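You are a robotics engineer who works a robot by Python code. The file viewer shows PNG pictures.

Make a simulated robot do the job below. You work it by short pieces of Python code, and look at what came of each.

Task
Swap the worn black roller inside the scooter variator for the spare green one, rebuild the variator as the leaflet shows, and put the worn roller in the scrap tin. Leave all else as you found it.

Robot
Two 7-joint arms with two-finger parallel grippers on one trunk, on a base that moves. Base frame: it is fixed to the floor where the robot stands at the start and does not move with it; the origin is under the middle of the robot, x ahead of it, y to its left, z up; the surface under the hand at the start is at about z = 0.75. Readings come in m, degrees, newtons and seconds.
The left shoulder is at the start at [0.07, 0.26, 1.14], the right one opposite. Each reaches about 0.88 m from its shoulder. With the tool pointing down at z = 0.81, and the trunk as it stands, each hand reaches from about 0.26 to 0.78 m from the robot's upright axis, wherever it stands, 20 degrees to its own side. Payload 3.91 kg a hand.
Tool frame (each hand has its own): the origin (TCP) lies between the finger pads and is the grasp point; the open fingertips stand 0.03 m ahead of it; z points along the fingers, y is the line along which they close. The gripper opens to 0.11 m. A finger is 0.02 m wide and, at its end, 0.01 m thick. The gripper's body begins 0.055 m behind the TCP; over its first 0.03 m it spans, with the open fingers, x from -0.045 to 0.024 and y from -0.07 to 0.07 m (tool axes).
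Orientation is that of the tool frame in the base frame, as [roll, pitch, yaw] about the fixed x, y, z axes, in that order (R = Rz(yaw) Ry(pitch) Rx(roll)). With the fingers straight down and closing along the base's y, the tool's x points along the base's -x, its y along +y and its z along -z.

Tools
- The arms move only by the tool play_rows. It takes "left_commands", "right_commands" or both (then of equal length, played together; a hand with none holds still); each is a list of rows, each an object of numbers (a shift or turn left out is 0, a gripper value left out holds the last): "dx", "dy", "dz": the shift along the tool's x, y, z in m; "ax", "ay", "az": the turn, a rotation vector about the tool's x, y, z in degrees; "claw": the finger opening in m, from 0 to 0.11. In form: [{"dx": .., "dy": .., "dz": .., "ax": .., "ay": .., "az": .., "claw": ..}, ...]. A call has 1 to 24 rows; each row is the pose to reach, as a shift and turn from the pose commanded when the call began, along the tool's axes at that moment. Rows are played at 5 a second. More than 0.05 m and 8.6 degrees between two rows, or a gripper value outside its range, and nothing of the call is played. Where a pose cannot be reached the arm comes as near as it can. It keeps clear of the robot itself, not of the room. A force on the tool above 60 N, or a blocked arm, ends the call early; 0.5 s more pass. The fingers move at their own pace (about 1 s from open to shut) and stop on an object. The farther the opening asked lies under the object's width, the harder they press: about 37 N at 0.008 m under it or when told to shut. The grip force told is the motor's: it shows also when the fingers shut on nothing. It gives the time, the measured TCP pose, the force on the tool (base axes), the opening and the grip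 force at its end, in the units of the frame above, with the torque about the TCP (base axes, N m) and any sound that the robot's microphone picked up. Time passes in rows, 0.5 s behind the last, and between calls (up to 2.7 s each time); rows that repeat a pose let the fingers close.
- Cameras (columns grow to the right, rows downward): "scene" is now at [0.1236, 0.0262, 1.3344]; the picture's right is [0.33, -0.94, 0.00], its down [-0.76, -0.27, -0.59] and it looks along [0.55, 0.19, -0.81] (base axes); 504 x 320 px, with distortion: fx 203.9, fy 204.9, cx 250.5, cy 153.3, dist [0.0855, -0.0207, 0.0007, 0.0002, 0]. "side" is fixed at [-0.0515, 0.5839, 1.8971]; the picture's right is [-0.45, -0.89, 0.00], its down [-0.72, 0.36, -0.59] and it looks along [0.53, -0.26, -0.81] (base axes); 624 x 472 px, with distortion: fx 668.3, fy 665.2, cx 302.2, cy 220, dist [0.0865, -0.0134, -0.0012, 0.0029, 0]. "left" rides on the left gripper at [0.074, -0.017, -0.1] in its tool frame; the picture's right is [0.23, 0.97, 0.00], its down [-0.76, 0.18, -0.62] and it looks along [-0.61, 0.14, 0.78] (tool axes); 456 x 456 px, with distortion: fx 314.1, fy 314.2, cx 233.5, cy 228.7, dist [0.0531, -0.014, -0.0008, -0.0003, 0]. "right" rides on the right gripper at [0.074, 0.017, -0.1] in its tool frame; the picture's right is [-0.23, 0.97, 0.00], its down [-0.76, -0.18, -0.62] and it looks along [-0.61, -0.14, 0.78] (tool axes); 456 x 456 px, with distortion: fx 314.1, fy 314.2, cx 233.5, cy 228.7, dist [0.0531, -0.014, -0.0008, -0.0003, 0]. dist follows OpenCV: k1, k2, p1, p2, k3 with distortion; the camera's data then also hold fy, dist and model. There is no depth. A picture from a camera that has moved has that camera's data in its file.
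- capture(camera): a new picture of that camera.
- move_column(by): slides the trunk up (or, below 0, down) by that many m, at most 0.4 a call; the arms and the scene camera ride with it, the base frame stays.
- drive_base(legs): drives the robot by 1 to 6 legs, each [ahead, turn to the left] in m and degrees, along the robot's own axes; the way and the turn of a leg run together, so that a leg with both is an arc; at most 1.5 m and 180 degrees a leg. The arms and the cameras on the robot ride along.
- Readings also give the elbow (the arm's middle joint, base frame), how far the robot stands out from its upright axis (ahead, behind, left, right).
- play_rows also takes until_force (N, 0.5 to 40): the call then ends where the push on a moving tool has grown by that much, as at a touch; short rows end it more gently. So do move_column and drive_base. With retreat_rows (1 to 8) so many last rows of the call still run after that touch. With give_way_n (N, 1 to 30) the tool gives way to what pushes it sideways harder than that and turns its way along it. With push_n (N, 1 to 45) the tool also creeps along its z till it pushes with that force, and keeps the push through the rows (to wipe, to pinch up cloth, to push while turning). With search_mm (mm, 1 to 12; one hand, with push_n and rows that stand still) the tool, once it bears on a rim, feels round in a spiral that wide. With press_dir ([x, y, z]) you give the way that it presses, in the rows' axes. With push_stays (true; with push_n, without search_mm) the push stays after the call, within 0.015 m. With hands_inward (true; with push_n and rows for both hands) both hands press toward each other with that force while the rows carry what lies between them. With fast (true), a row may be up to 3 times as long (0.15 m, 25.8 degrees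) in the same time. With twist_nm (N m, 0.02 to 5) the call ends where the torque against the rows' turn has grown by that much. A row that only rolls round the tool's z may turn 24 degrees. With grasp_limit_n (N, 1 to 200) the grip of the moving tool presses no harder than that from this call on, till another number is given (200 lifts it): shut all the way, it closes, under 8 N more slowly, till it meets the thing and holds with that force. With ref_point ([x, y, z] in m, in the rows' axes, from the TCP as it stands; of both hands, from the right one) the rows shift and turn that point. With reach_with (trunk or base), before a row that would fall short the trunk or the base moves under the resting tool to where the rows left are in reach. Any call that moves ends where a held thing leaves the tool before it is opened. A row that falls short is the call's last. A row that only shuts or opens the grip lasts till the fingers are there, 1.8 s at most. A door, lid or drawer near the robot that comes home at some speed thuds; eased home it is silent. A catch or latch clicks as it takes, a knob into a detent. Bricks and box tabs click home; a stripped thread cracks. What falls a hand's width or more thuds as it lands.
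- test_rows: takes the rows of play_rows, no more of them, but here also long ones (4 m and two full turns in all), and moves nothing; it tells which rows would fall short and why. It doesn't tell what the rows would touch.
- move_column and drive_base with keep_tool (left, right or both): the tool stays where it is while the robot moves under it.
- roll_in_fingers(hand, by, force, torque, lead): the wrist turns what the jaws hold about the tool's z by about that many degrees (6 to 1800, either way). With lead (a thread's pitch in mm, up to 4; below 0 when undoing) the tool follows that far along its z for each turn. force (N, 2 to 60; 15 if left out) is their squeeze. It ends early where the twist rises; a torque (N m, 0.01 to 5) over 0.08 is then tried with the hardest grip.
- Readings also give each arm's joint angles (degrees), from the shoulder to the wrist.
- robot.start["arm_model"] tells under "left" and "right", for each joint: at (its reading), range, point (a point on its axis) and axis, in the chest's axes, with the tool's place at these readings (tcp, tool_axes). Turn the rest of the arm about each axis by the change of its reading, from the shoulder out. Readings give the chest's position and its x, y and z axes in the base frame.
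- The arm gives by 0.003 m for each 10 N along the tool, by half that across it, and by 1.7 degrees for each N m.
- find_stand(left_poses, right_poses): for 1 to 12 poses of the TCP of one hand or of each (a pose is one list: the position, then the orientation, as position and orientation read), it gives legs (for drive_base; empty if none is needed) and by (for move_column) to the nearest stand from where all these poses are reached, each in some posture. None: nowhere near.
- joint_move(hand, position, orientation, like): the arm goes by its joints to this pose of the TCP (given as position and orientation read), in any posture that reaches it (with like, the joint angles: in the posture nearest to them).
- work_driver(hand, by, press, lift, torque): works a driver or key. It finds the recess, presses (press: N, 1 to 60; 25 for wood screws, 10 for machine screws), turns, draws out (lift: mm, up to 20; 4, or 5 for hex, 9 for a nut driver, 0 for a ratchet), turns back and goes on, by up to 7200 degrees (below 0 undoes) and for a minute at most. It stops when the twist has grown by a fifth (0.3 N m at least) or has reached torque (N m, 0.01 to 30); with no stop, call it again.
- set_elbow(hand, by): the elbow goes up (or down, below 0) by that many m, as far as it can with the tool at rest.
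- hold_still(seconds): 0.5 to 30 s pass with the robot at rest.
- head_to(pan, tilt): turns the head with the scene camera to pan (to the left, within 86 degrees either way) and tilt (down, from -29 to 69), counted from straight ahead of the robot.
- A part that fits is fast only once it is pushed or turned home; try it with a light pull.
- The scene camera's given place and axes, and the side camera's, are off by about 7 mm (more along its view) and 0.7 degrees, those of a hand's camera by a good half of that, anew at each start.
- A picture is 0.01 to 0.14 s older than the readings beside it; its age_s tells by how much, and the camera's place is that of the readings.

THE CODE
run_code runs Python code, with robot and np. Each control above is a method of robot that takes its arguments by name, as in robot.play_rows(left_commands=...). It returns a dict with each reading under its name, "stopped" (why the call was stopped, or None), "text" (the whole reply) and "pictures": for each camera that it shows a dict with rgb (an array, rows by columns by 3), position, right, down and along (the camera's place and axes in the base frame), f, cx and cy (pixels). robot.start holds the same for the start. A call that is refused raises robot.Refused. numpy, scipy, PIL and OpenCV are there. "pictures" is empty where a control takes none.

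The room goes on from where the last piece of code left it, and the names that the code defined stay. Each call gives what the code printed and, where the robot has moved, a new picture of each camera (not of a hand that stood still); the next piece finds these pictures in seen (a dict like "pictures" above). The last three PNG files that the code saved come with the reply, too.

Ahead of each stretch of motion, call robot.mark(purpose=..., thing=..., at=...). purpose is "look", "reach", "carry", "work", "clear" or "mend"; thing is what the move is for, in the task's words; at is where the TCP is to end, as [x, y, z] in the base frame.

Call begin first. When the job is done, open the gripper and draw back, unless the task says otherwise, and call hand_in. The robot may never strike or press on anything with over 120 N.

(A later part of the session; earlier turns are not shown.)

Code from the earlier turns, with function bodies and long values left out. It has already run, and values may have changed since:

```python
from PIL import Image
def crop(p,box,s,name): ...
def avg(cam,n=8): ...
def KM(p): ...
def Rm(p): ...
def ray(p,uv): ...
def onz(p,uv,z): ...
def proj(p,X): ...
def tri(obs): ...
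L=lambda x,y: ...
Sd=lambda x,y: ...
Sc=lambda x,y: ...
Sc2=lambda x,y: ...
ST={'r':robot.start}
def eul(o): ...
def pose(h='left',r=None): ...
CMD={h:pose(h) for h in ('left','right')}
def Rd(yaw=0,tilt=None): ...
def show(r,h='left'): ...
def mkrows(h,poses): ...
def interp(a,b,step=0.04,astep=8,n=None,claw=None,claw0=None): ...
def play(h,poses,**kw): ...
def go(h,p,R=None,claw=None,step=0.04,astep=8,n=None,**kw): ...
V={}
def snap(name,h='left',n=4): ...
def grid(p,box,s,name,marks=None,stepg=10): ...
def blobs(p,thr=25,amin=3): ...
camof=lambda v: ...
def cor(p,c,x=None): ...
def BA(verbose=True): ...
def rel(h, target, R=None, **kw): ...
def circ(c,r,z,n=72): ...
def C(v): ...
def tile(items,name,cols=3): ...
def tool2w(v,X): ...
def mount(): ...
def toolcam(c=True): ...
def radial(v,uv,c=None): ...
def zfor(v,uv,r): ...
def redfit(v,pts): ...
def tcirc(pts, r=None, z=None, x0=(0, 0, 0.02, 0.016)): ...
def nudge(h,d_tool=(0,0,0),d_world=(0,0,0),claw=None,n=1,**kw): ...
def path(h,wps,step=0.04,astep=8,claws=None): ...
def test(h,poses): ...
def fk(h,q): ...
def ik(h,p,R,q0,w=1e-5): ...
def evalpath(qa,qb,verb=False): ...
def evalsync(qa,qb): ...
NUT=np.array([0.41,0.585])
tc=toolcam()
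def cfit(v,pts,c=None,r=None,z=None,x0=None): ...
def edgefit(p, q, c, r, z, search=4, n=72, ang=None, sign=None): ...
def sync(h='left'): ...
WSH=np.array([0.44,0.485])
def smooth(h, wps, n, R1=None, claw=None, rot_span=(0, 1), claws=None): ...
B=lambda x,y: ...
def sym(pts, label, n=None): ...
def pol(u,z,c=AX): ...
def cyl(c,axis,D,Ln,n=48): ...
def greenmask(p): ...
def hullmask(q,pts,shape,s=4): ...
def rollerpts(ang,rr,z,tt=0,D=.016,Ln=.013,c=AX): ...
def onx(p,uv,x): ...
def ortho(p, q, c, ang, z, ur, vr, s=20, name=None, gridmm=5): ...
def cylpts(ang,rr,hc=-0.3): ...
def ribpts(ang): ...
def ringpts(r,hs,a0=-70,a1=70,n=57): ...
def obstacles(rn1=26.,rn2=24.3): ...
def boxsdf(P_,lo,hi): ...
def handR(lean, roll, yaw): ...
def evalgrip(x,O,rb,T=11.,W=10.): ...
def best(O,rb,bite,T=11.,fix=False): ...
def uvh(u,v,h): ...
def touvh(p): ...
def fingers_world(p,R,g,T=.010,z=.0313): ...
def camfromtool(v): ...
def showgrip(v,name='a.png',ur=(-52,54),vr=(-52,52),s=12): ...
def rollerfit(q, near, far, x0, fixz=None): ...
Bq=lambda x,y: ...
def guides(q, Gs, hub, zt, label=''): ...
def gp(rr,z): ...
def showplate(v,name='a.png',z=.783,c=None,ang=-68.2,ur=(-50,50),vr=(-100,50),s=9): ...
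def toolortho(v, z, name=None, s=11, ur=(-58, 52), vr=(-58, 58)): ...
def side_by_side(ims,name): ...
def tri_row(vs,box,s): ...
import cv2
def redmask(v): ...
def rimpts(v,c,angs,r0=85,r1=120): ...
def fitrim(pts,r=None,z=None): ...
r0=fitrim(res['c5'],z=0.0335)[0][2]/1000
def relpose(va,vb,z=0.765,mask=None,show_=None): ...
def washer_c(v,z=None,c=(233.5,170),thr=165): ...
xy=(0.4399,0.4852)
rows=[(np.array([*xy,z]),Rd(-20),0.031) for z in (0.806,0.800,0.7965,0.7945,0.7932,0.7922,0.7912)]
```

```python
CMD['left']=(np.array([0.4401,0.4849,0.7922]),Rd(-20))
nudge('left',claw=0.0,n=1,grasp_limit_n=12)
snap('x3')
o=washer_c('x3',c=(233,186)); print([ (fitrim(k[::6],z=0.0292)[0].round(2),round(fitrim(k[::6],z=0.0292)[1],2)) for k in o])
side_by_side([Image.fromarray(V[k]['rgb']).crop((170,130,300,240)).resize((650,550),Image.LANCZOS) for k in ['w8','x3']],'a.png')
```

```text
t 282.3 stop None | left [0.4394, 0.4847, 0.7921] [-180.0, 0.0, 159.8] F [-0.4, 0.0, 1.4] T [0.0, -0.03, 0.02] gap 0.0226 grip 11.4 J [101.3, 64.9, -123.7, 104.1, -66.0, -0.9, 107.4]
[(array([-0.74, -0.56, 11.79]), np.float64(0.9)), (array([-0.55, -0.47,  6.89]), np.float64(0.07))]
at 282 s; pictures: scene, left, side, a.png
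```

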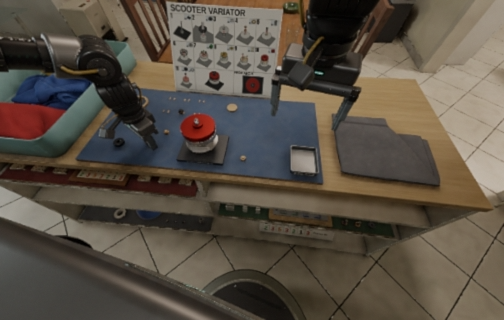

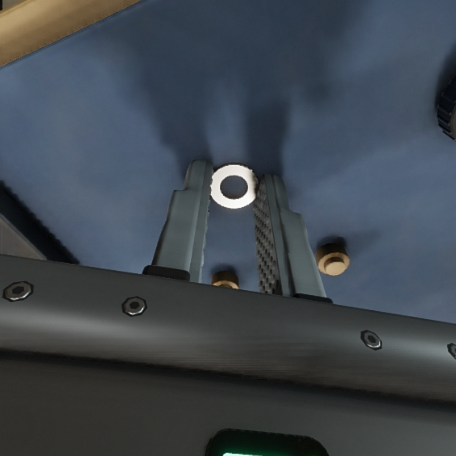

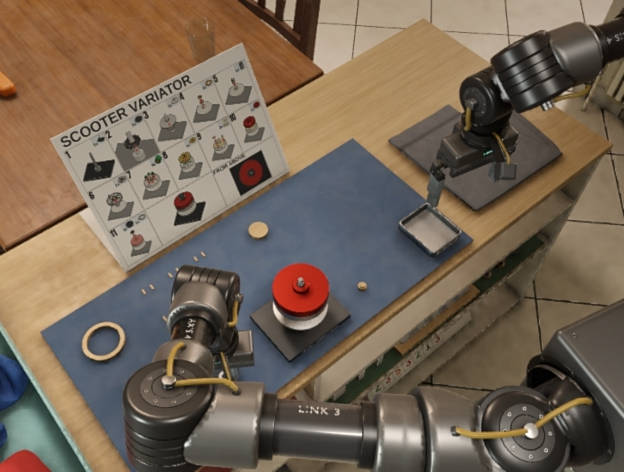

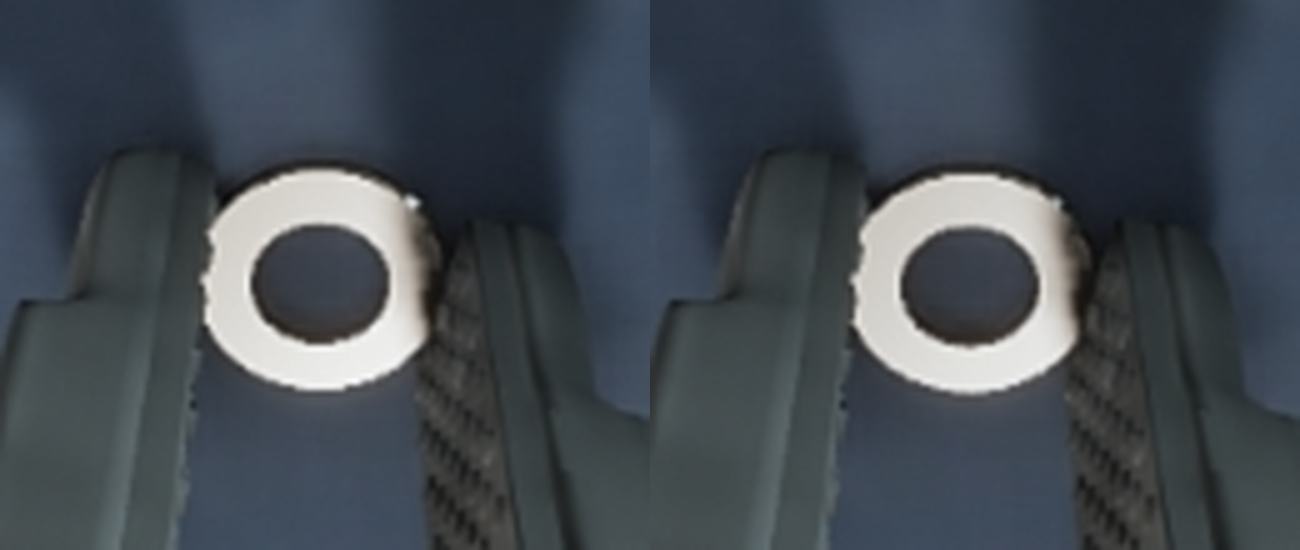

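```python
robot.mark(purpose='carry',thing='washer',at=[0.4858,0.3113,0.9175])
rows=smooth('left',[(0.4401,0.4849,0.825),(0.446,0.462,0.90),(0.468,0.375,0.955),(0.4858,0.3113,0.949)],14,Rd(-20))
rows+=[(np.array([0.4858,0.3113,z]),Rd(-20),None) for z in (0.944,0.940,0.938)]
play('left',rows)
snap('x4')
side_by_side([Image.fromarray(V[k]['rgb']).crop((180,130,290,230)).resize((660,600),Image.LANCZOS) for k in ['w7','x4']],'a.png')
```

```text
t 286.0 stop None | left [0.4857, 0.3126, 0.9371] [-179.9, 0.0, 159.8] F [0.2, -0.1, -0.1] T [0.03, 0.02, -0.04] gap 0.0226 grip 10.6 J [119.2, 41.3, -122.0, 113.7, -70.6, 15.1, 138.7]
at 286 s; pictures: scene, left, side, a.png
```

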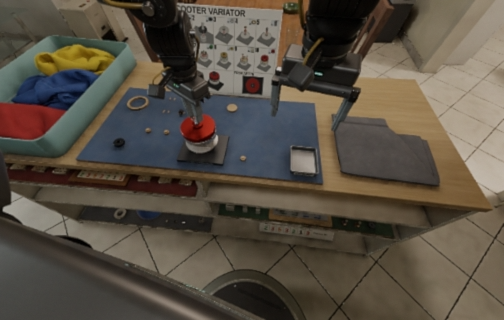

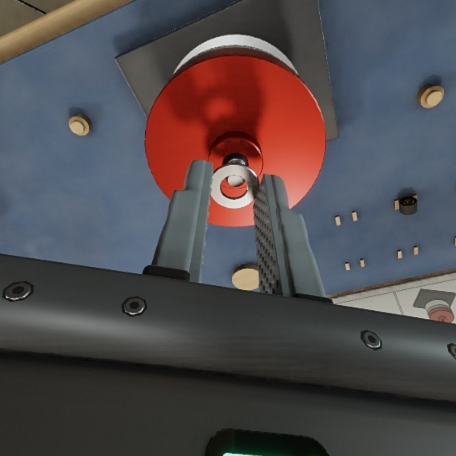

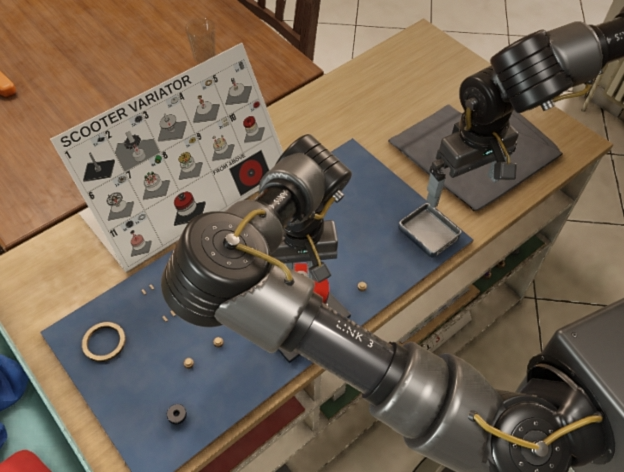

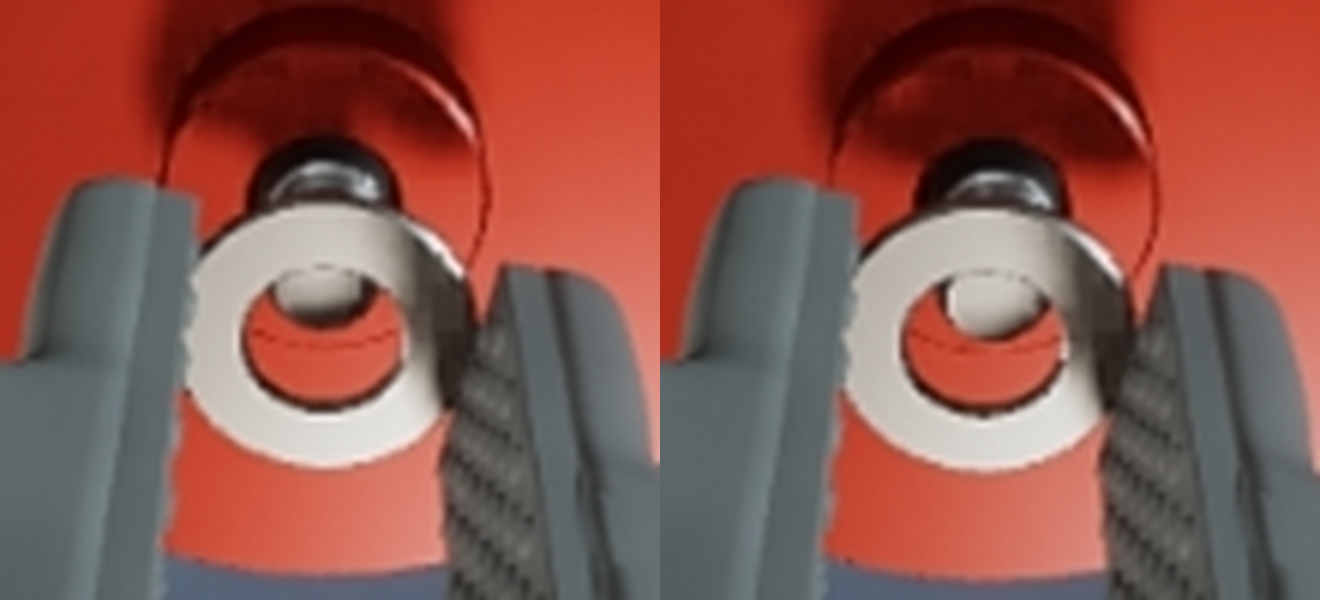

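```python
print(onz(tc,(235.3,178.8),0.034)*1000)
p=CMD['left'][0]+Rd(-20).apply([0,0.001,0]); xy=p[:2]
rows=[(np.array([*xy,z]),Rd(-20),None) for z in (0.9365,0.935,0.9335,0.932,0.9305)]
play('left',rows,until_force=2)
snap('x5'); crop(V['x5'],(180,130,290,230),8,'a.png')
```

```text
[ 1.4547  0.0387 34.    ]
t 287.3 stop None | left [0.4867, 0.3128, 0.931] [-180.0, 0.0, 159.8] F [0.1, 0.0, -0.1] T [-0.04, 0.01, 0.01] gap 0.0226 grip 11.1 J [118.3, 41.4, -122.2, 113.5, -70.2, 14.2, 138.4]
at 287 s; pictures: scene, left, side, a.png
```

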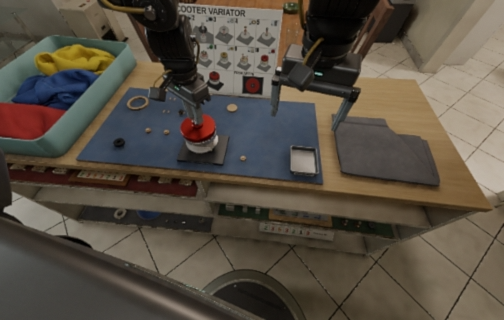

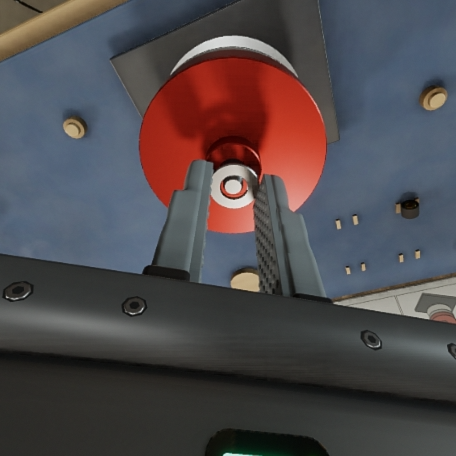

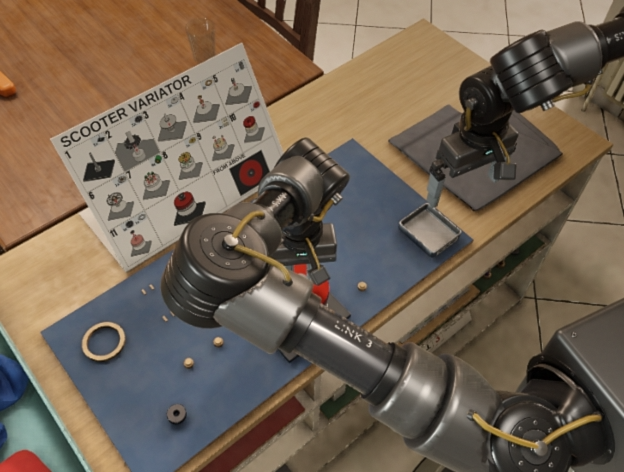

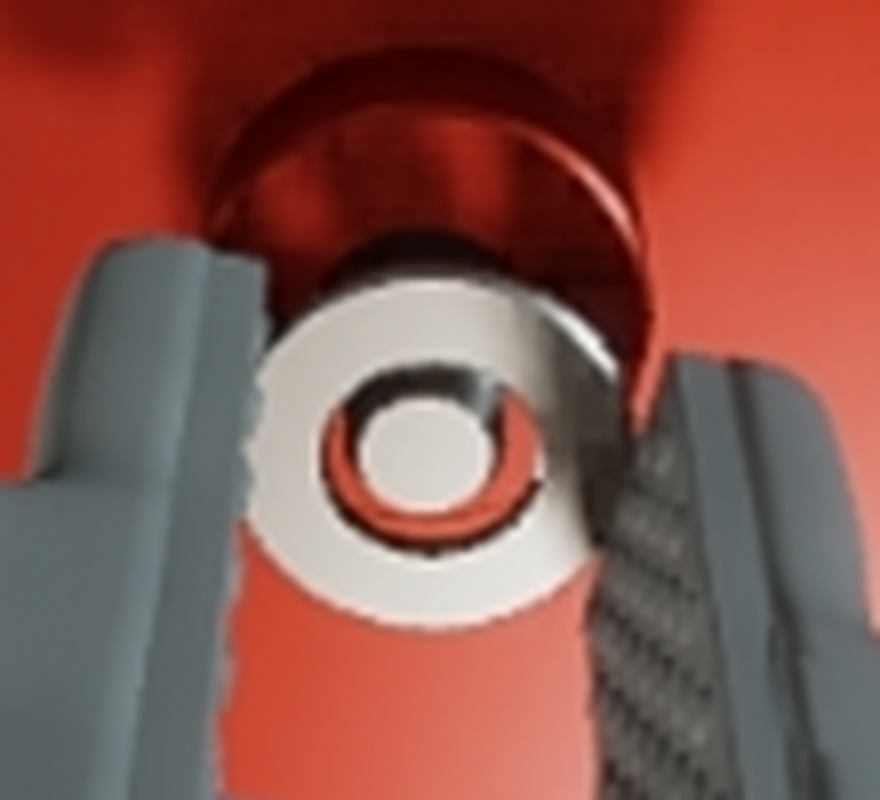

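```python
p=CMD['left'][0]+Rd(-20).apply([0.0003,-0.0003,0]); xy=p[:2]
rows=[(np.array([*xy,z]),Rd(-20),None) for z in (0.927,0.923,0.9205,0.919,0.9178,0.9168,0.9158,0.9148)]
play('left',rows,until_force=2.5)
snap('x6')
for k in ['w3','w4','w5','w6']: print(k,V[k]['tp'],V[k]['gap'])
side_by_side([Image.fromarray(V[k]['rgb']).crop((180,140,290,240)).resize((660,600),Image.LANCZOS) for k in ['w5','x6']],'a.png')
```

```text
t 289.2 stop stopped in row 7 (left hand): the force on the tool changed by as much as was asked; the commanded pose now lies on the row's line, as far along as the tool got | left [0.4864, 0.313, 0.9164] [-179.9, 0.0, 159.8] F [-0.7, -0.3, 1.0] T [0.02, -0.01, -0.02] gap 0.0226 grip 11.6 J [116.6, 41.5, -122.3, 113.4, -69.5, 12.6, 138.4]
w3 [0.4847 0.3114 0.9243] 0.0248
w4 [0.4859 0.3108 0.9204] 0.0248
w5 [0.4864 0.3121 0.9184] 0.026
w6 [0.4855 0.3111 0.9173] 0.0228
at 289 s; pictures: scene, left, side, a.png
```

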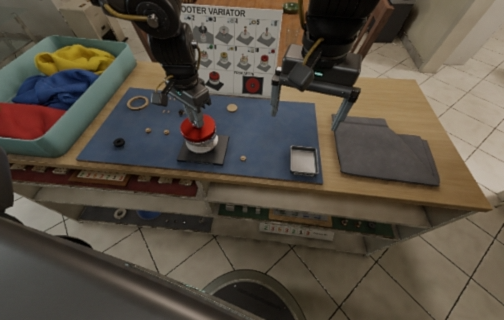

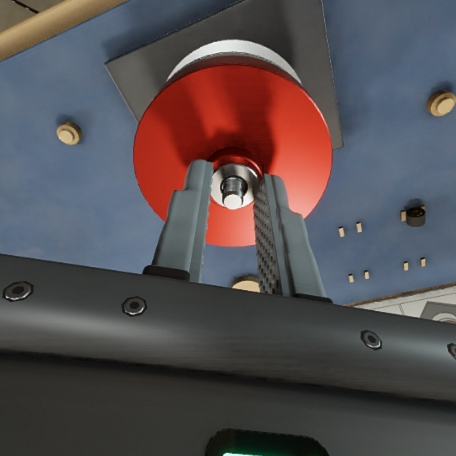

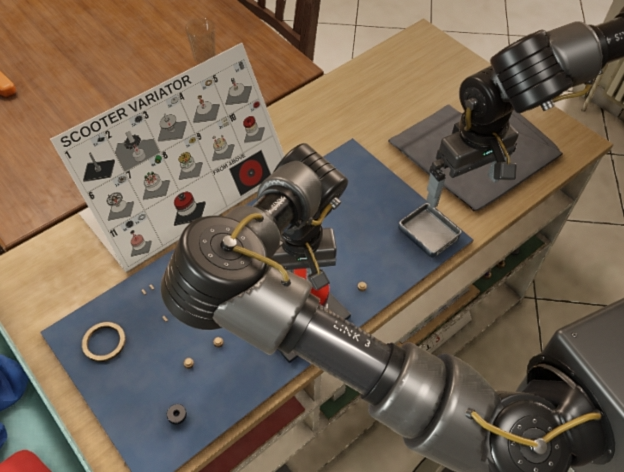

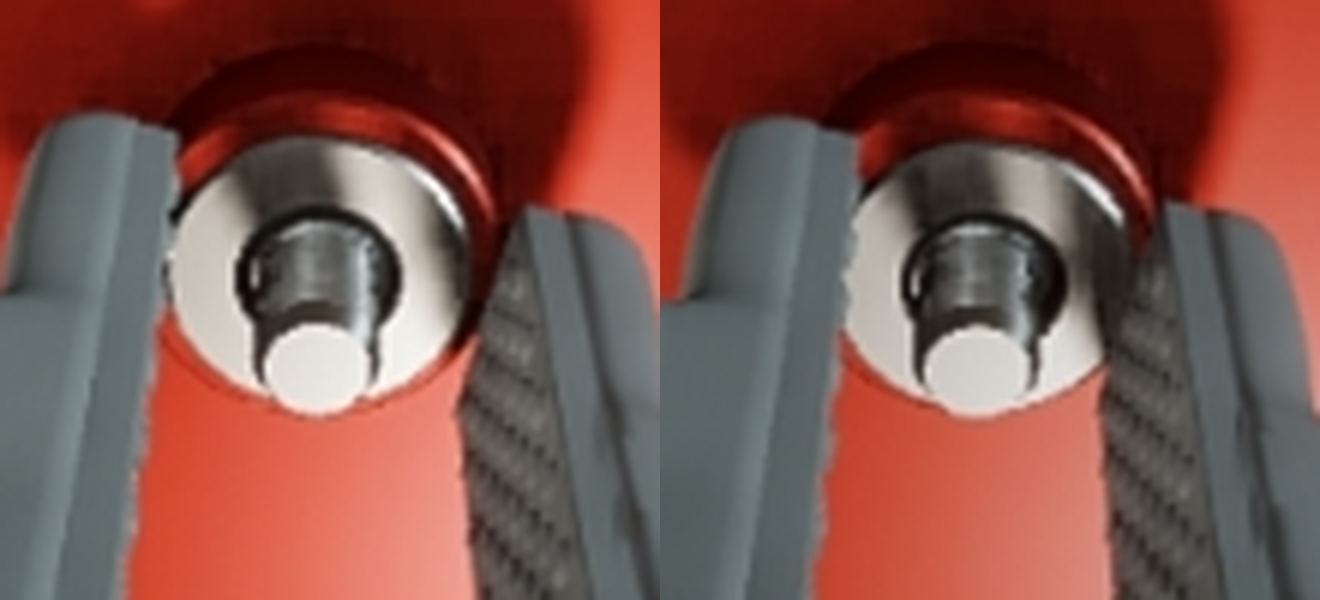

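```python
for k in ['v%d'%i for i in range(1,11)]+['nutdown']: print(k,V[k]['tp'],V[k]['tR'].as_euler('xyz',degrees=True).round(1),V[k]['gap'])
CMD['left']=(np.array([xy[0],xy[1],0.9168]),Rd(-20))
robot.mark(purpose='clear',thing='washer',at=[xy[0],xy[1],0.946])
play('left',[(np.array([*xy,0.9168]),Rd(-20),0.034),(np.array([*xy,0.922]),Rd(-20),0.034),(np.array([*xy,0.934]),Rd(-20),0.034),(np.array([*xy,0.946]),Rd(-20),0.034)])
snap('x7')
print(NUT)
robot.mark(purpose='reach',thing='nut',at=[NUT[0],NUT[1],0.7966])
rows=smooth('left',[(0.480,0.338,0.953),(0.452,0.45,0.935),(0.418,0.562,0.875),(NUT[0],NUT[1],0.828)],14,Rd(-20),claw=0.044)
rows+=[(np.array([NUT[0],NUT[1],0.822]),Rd(-20),0.044),(np.array([NUT[0],NUT[1],0.818]),Rd(-20),0.044)]
play('left',rows)
snap('n1')
side_by_side([Image.fromarray(V[k]['rgb']).crop((130,60,340,270)).resize((630,630),Image.LANCZOS) for k in ['nutdown','n1']],'a.png')
crop(V['x7'],(160,90,310,230),5,'b.png')
```

```text
v1 [0.478  0.3209 0.9855] [-180.    0.  180.] 0.0696
v2 [0.4901 0.3138 0.9441] [-179.9   -0.1   89.8] 0.0597
v3 [0.4865 0.3109 0.92  ] [-180.    -0.2   90. ] 0.044
v4 [0.4853 0.3122 0.9256] [179.7  -0.1  89.4] 0.0473
v5 [0.4857 0.3113 0.9361] [179.8  -0.3 169.2] 0.0293
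v6 [0.5081 0.2928 0.9644] [-179.7    0.   160.2] 0.0292
v7 [0.5035 0.3203 1.0156] [180.   -0.1 160.3] 0.0292
v8 [0.3818 0.5662 0.9401] [179.9  -0.1 160.2] 0.0292
v9 [0.4099 0.5855 0.8547] [179.8   0.1 159.9] 0.0292
v10 [0.4104 0.585  0.7966] [179.8   0.  160. ] 0.0292
nutdown [0.41   0.585  0.8381] [-180.    0.  160.] 0.0459
t 290.9 stop None | left [0.4857, 0.3125, 0.9466] [-179.9, 0.0, 159.8] F [0.9, -0.2, -0.8] T [0.02, -0.01, -0.01] gap 0.0335 grip 0.1 J [119.7, 41.7, -120.9, 113.7, -71.9, 15.9, 138.4]
[0.41  0.585]
t 294.5 stop None | left [0.4094, 0.5863, 0.8196] [-180.0, 0.0, 159.8] F [0.3, 0.2, -0.6] T [-0.01, -0.01, -0.01] gap 0.044 grip 0.0 J [112.2, 74.9, -131.1, 95.7, -69.9, 3.8, 89.2]
at 294 s; pictures: scene, left, side, a.png, b.png
```

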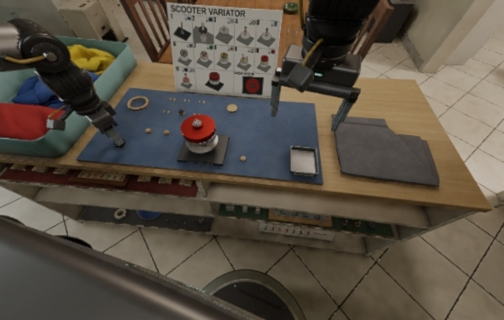

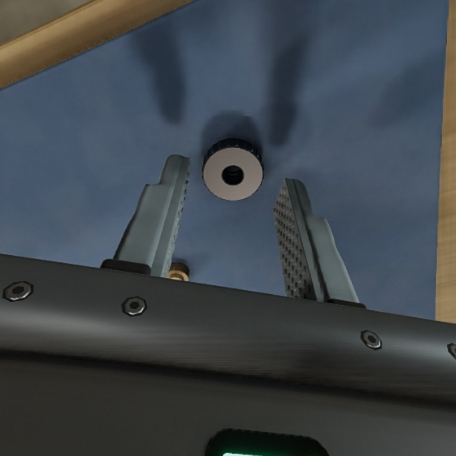

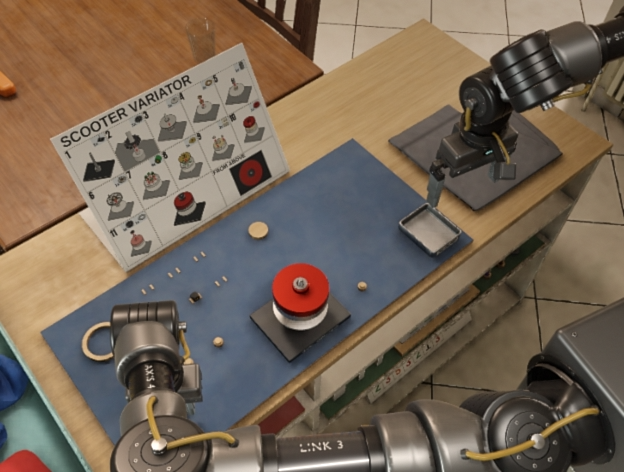

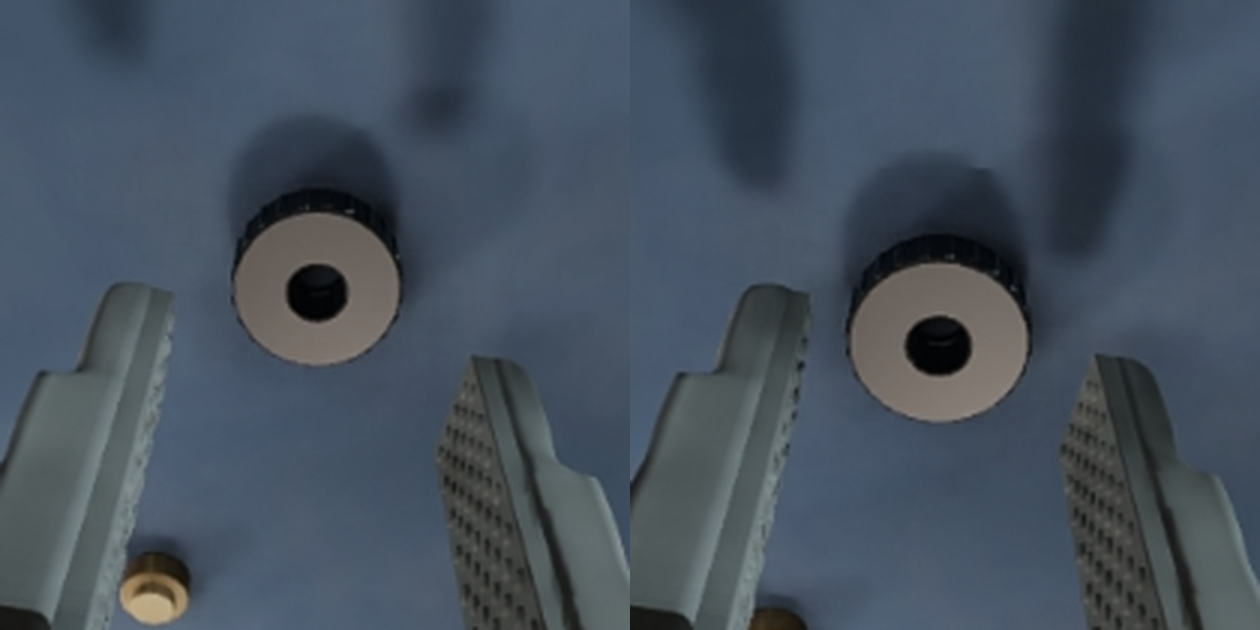

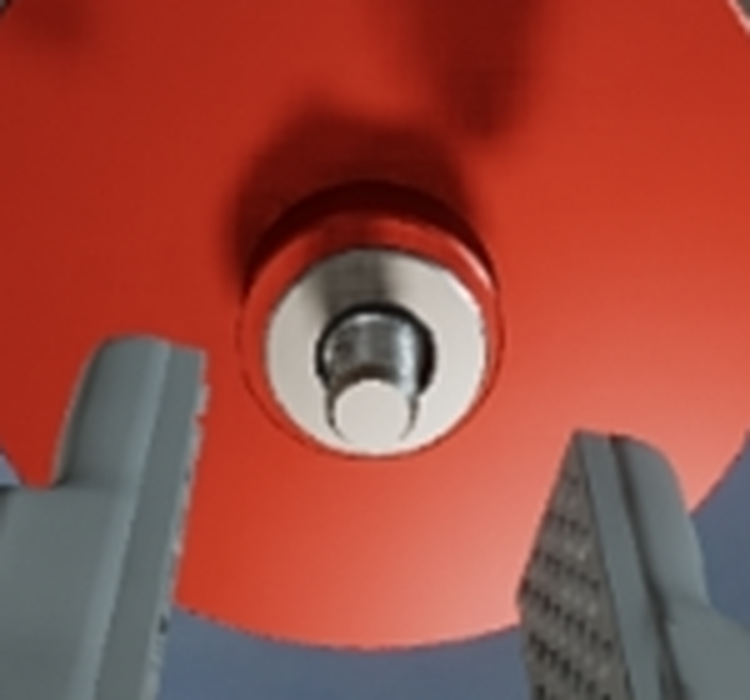

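```python
def nut_c(v,c):
    a=V[v]['rgb'].astype(np.float32); g=cv2.resize(a[...,0],None,fx=4,fy=4,interpolation=cv2.INTER_CUBIC)
    b=(g>80).astype(np.uint8); cs,h=cv2.findContours(b,cv2.RETR_CCOMP,cv2.CHAIN_APPROX_NONE); out=[]
    for k in cs:
        k=(k[:,0]+0.5)/4-0.5
        if len(k)>150 and np.linalg.norm(k.mean(0)-c)<15: out.append(k)
    return sorted(out,key=len)[::-1]
for v,c in [('n1',(233,174)),('nutdown',(235,157)),('v10',(233,195))]:
    o=nut_c(v,c); zt=V[v]['tp'][2]-0.7755
    print(v,[ (fitrim(k[::6],z=zt)[0].round(2),round(fitrim(k[::6],z=zt)[1],2)) for k in o])
side_by_side([Image.fromarray(V[k]['rgb']).crop((160,130,310,260)).resize((450,390),Image.LANCZOS) for k in ['v3','v5','v10']],'a.png')
```

```text
n1 [(array([-2.39, -0.46, 15.38]), np.float64(0.08)), (array([-2.29, -0.61,  6.02]), np.float64(0.06))]
nutdown [(array([-0.92,  0.76, 15.35]), np.float64(0.08)), (array([-0.82,  0.7 ,  6.1 ]), np.float64(0.06))]
v10 [(array([-1.32, -0.53, 15.33]), np.float64(1.04)), (array([-1.16, -0.5 ,  6.04]), np.float64(0.06))]
at 294 s; pictures: a.png
```

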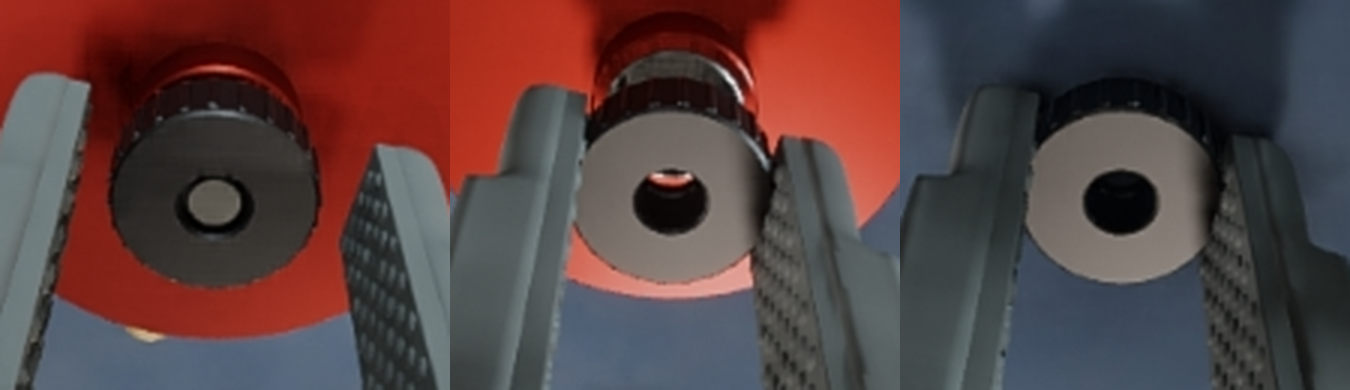

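```python
xy=np.array([0.4108,0.5848])
rows=[(np.array([*xy,z]),Rd(-20),0.040) for z in (0.810,0.802,0.798,0.7962)]
play('left',rows,until_force=6)
snap('n2'); o=nut_c('n2',(233,195)); zt=V['n2']['tp'][2]-0.7755; print([ (fitrim(k[::6],z=zt)[0].round(2)) for k in o])
c=fitrim(o[-1][::6],z=zt)[0]
if abs(c[0]+1.2)<1.3 and abs(c[1]+0.5)<1.5 and not ST['r']['stopped']:
    nudge('left',claw=0.0,n=1,grasp_limit_n=20)
    snap('n3'); o=nut_c('n3',(233,195)); print([ (fitrim(k[::6],z=zt)[0].round(2)) for k in o])
    side_by_side([Image.fromarray(V[k]['rgb']).crop((160,130,310,260)).resize((600,520),Image.LANCZOS) for k in ['v10','n3']],'a.png')
```

```text
t 295.9 stop None | left [0.4099, 0.5847, 0.7988] [-179.9, 0.0, 159.8] F [0.4, 0.6, -0.1] T [0.0, 0.0, 0.02] gap 0.0397 grip 0.1 J [109.6, 74.1, -131.5, 94.9, -67.0, 3.4, 89.4]
[array([-1.35,  0.2 , 15.52]), array([-1.26,  0.05,  6.05])]
t 296.9 stop None | left [0.4097, 0.585, 0.7993] [-179.9, 0.0, 159.8] F [0.7, 0.5, 0.9] T [-0.03, -0.02, 0.02] gap 0.0293 grip 18.2 J [109.7, 74.1, -131.5, 94.8, -67.1, 3.5, 89.2]
[array([-1.56, -0.47, 15.37]), array([-1.38, -0.46,  5.98])]
at 297 s; pictures: scene, left, side, a.png
```

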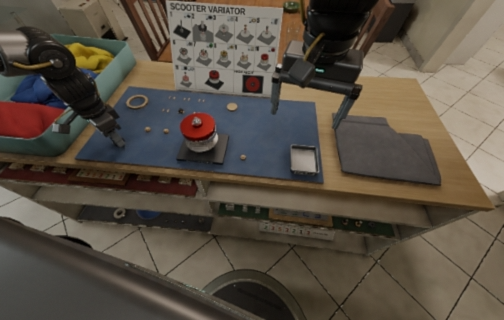

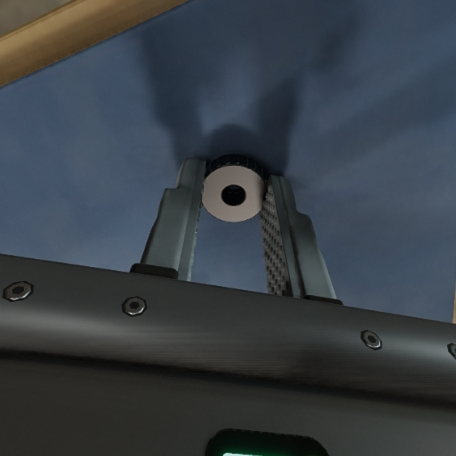

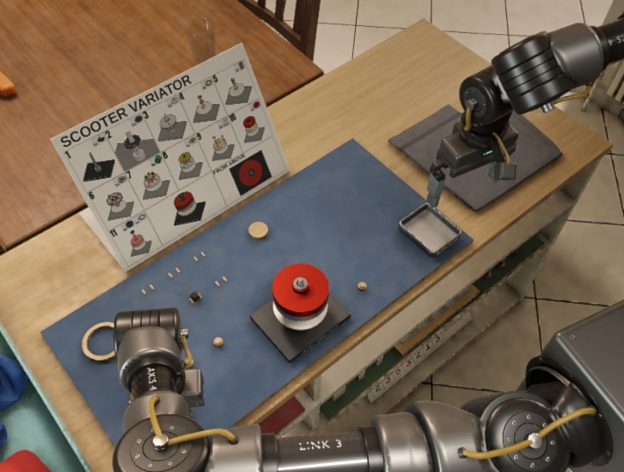

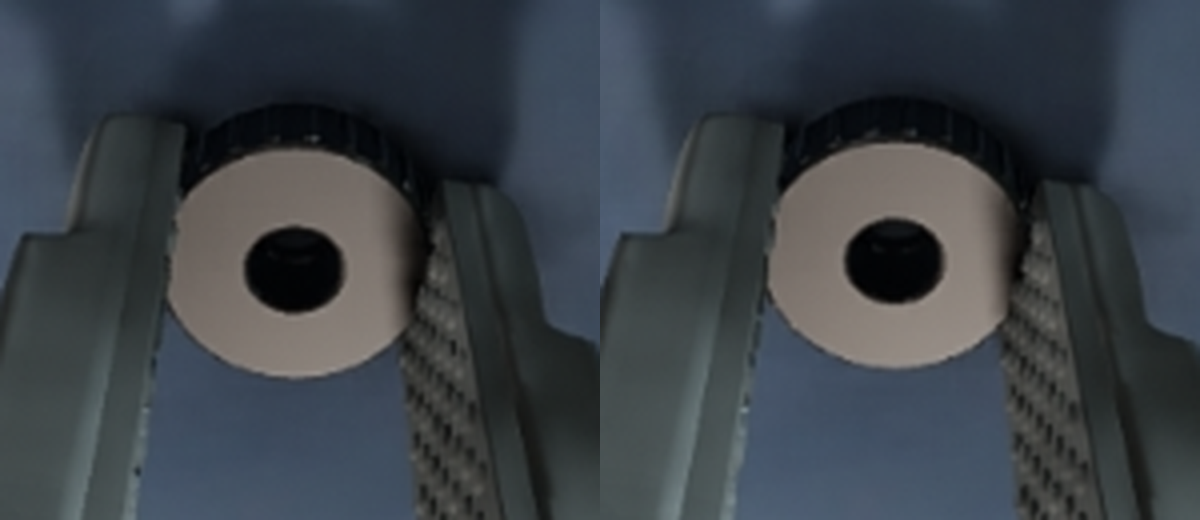

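```python
xy=np.array([0.4858,0.3118])
robot.mark(purpose='carry',thing='nut',at=[xy[0],xy[1],0.935])
CMD['left']=(np.array([0.4108,0.5848,0.7962]),Rd(-20))
rows=smooth('left',[(0.4108,0.5848,0.825),(0.422,0.545,0.895),(0.458,0.41,0.962),(xy[0],xy[1],0.957)],16,Rd(-20))
rows+=[(np.array([*xy,z]),Rd(-20),None) for z in (0.951,0.947,0.945)]
play('left',rows)
snap('n4')
def coverc(v):
    pts=rimpts(v,(234,145),list(range(-165,-10,6))+[-4,2,8,14,184,178,172,166],72,105); return fitrim(pts,r=r0)
for v in ['x4','x5','x6','x7','n4']: print(v,V[v]['tp'],coverc(v))
side_by_side([Image.fromarray(V[k]['rgb']).crop((130,40,340,250)).resize((630,630),Image.LANCZOS) for k in ['x7','n4']],'a.png')
```

```text
t 301.2 stop None | left [0.4857, 0.3106, 0.9464] [-179.9, 0.0, 159.8] F [-0.2, 0.5, -1.6] T [-0.01, 0.02, -0.03] gap 0.0292 grip 18.4 J [120.7, 41.4, -121.3, 113.7, -71.8, 16.8, 138.5]
x4 [0.4857 0.3126 0.9371] (array([ 0.0649,  0.4125, 61.7038]), np.float64(0.16104356648120075))
x5 [0.4867 0.3128 0.931 ] (array([ 0.1015, -1.0233, 54.2555]), np.float64(0.18308739700698742))
x6 [0.4864 0.313  0.9164] (array([-0.2116, -1.0704, 41.7321]), np.float64(0.14731498157641407))
x7 [0.4857 0.3125 0.9466] (array([-0.5659, -0.1374, 70.1448]), np.float64(0.16243154519451117))
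n4 [0.4857 0.3106 0.9464] (array([-0.5262,  0.6402, 70.9439]), np.float64(0.1695929636169502))
at 301 s; pictures: scene, left, side, a.png
```

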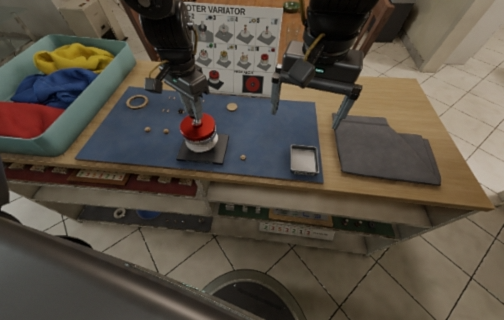

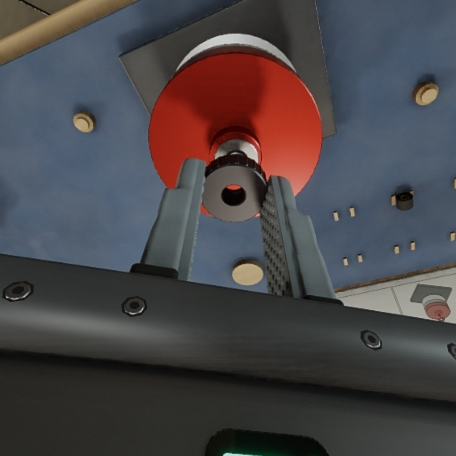

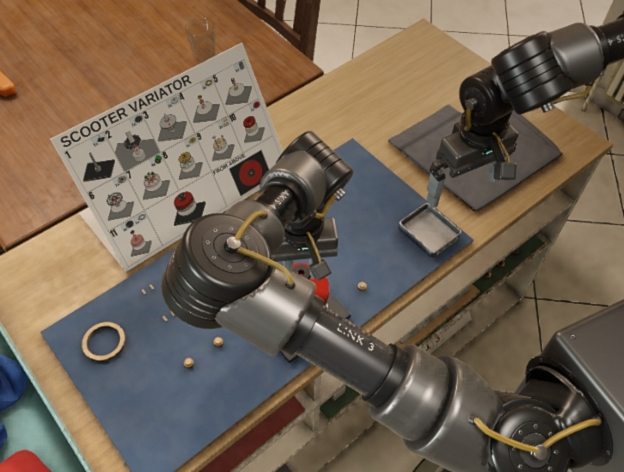

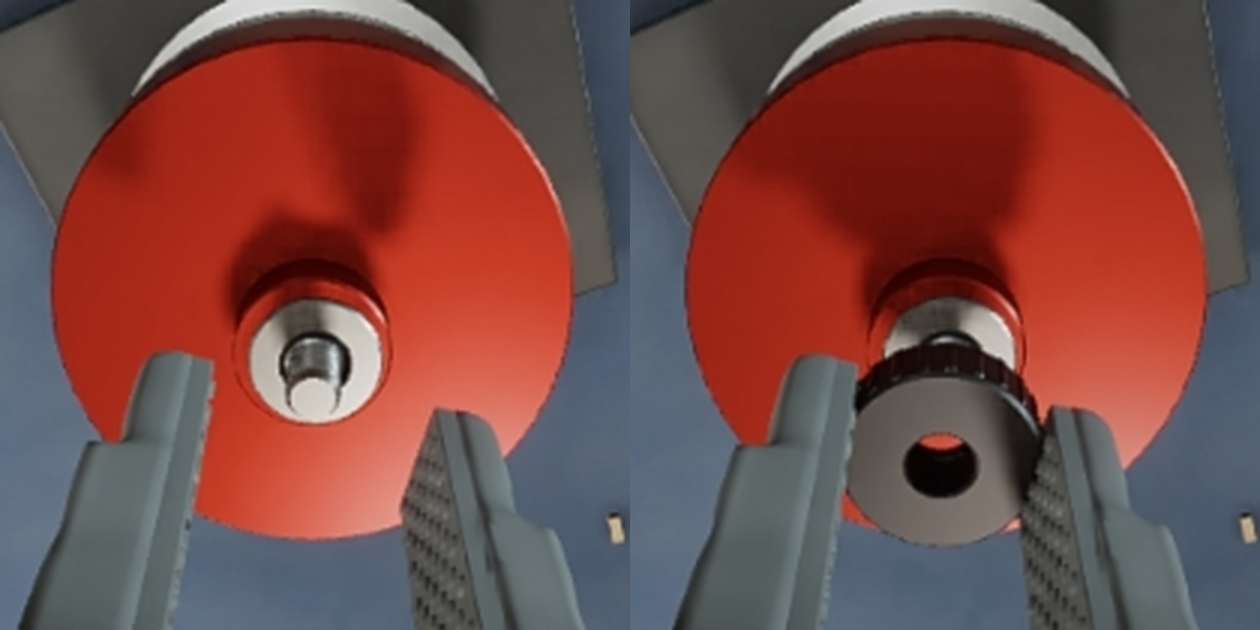

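```python
p=CMD['left'][0]+Rd(-20).apply([-0.0002,0.0009,0]); xy=p[:2]
rows=[(np.array([*xy,z]),Rd(-20),None) for z in (0.943,0.941,0.939,0.937,0.935,0.9335,0.932,0.9305,0.929)]
play('left',rows,until_force=3)
snap('n5'); print(coverc('n5'))
crop(V['n5'],(160,110,310,250),5,'a.png')
```

```text
t 302.9 stop stopped in row 6 (left hand): the force on the tool changed by as much as was asked; the commanded pose now lies on the row's line, as far along as the tool got | left [0.4861, 0.3138, 0.9398] [-179.9, 0.0, 159.8] F [-0.1, -0.3, 0.6] T [-0.03, -0.02, 0.01] gap 0.0292 grip 17.6 J [119.7, 41.6, -121.4, 113.3, -71.5, 15.9, 137.9]
(array([ 0.3553, -1.8266, 63.35  ]), np.float64(0.14425039351262783))
at 303 s; pictures: scene, left, side, a.png
```

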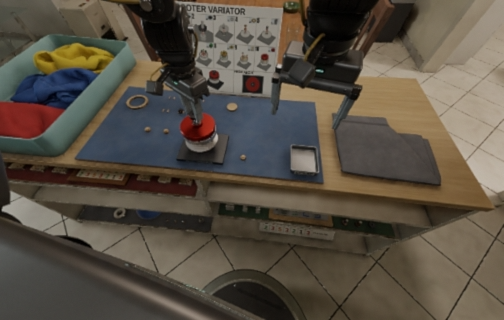

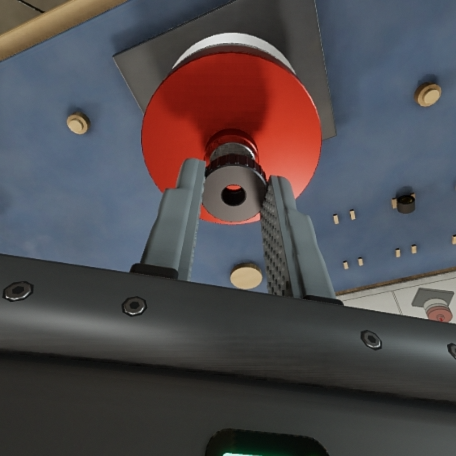

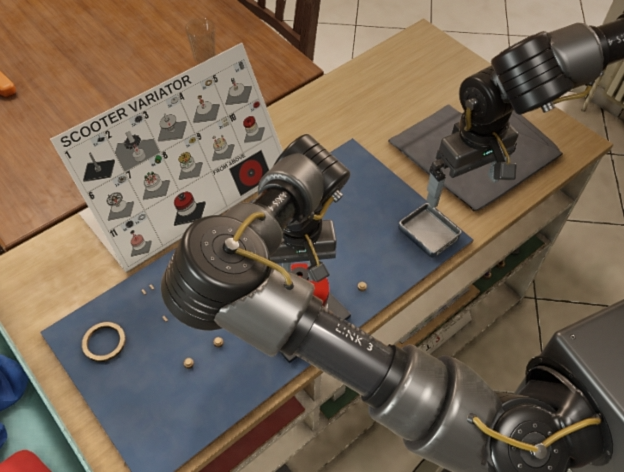

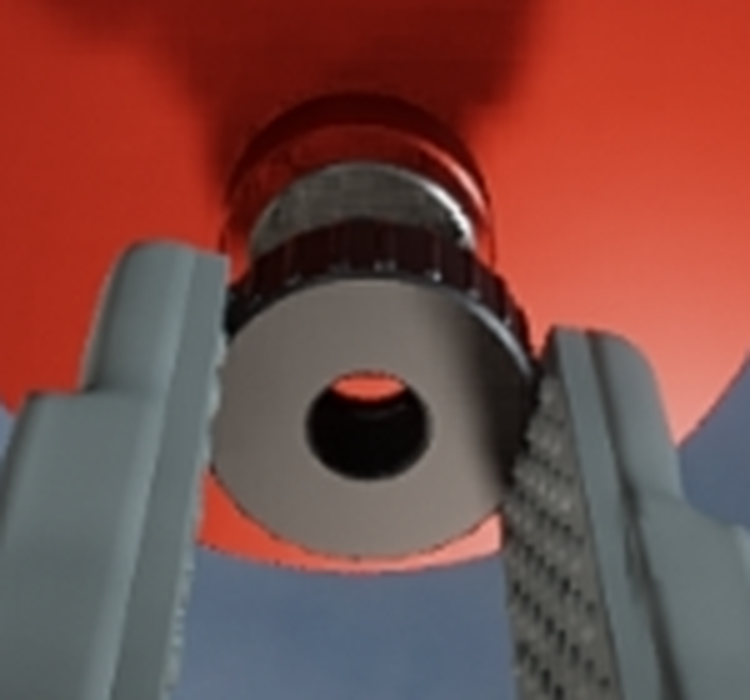

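```python
CMD['left']=(np.array([xy[0],xy[1],0.9392]),Rd(-20))
p=CMD['left'][0]+Rd(-20).apply([0.0005,-0.0011,0]); xy=p[:2]
rows=[(np.array([*xy,z]),Rd(-20),None) for z in (0.9395,0.9385,0.937,0.9355,0.934,0.9325,0.931,0.9295)]
play('left',rows,until_force=3)
snap('n6'); print(coverc('n6'))
crop(V['n6'],(160,110,310,250),5,'a.png')
```

```text
t 304.9 stop stopped in row 8 (left hand): the force on the tool changed by as much as was asked; the commanded pose now lies on the row's line, as far along as the tool got | left [0.4863, 0.312, 0.9324] [-179.9, 0.0, 159.8] F [-0.6, -1.3, 0.5] T [-0.01, -0.01, 0.0] gap 0.0292 grip 18.1 J [118.7, 41.7, -121.4, 113.7, -71.0, 14.8, 138.4]
(array([-0.7745, -0.4043, 55.6005]), np.float64(0.15561443537092634))
at 305 s; pictures: scene, left, side, a.png
```

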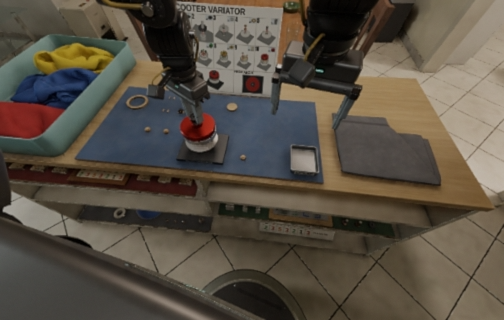

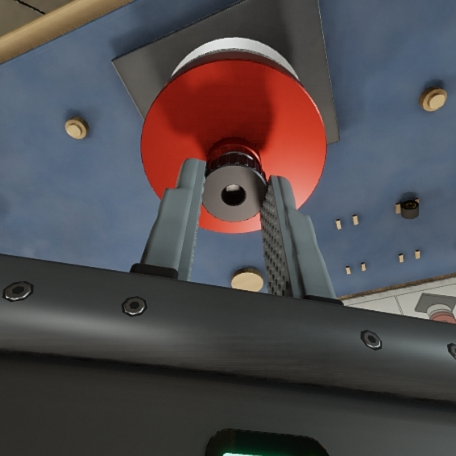

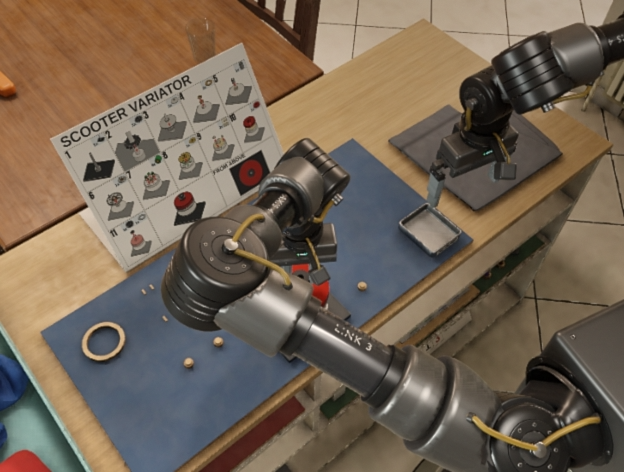

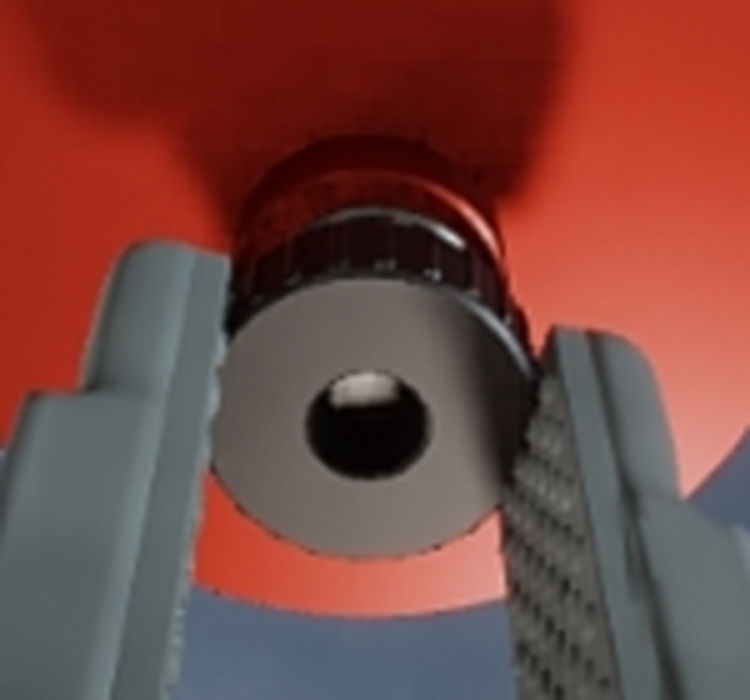

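```python
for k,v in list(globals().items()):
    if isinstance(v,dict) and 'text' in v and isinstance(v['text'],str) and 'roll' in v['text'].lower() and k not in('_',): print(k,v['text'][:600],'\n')
robot.mark(purpose='work',thing='nut',at=[xy[0],xy[1],0.924])
r=robot.play_rows(left_commands=[dict(az=a) for a in (6,20,40,60,80,100,114,120)],push_n=5,twist_nm=0.5); ST['r']=r; show(r,'left'); CMD['left']=pose('left')
print(r['text'][:500])
snap('n7'); print(coverc('n7'))
crop(V['n7'],(160,110,310,250),5,'a.png')
```

```text
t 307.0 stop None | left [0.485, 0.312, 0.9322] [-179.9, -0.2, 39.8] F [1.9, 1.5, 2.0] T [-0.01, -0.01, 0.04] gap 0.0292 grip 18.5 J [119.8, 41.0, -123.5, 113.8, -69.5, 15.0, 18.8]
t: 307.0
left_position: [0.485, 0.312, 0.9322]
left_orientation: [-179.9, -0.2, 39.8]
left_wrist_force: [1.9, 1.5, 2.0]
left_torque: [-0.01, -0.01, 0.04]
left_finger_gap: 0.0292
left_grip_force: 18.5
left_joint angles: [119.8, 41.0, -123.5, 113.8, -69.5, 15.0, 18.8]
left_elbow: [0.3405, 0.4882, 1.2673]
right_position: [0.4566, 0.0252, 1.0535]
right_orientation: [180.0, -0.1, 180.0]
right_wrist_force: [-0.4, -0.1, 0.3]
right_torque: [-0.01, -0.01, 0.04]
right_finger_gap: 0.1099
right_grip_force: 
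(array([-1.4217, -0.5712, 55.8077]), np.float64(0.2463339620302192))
at 307 s; pictures: scene, left, side, a.png
```

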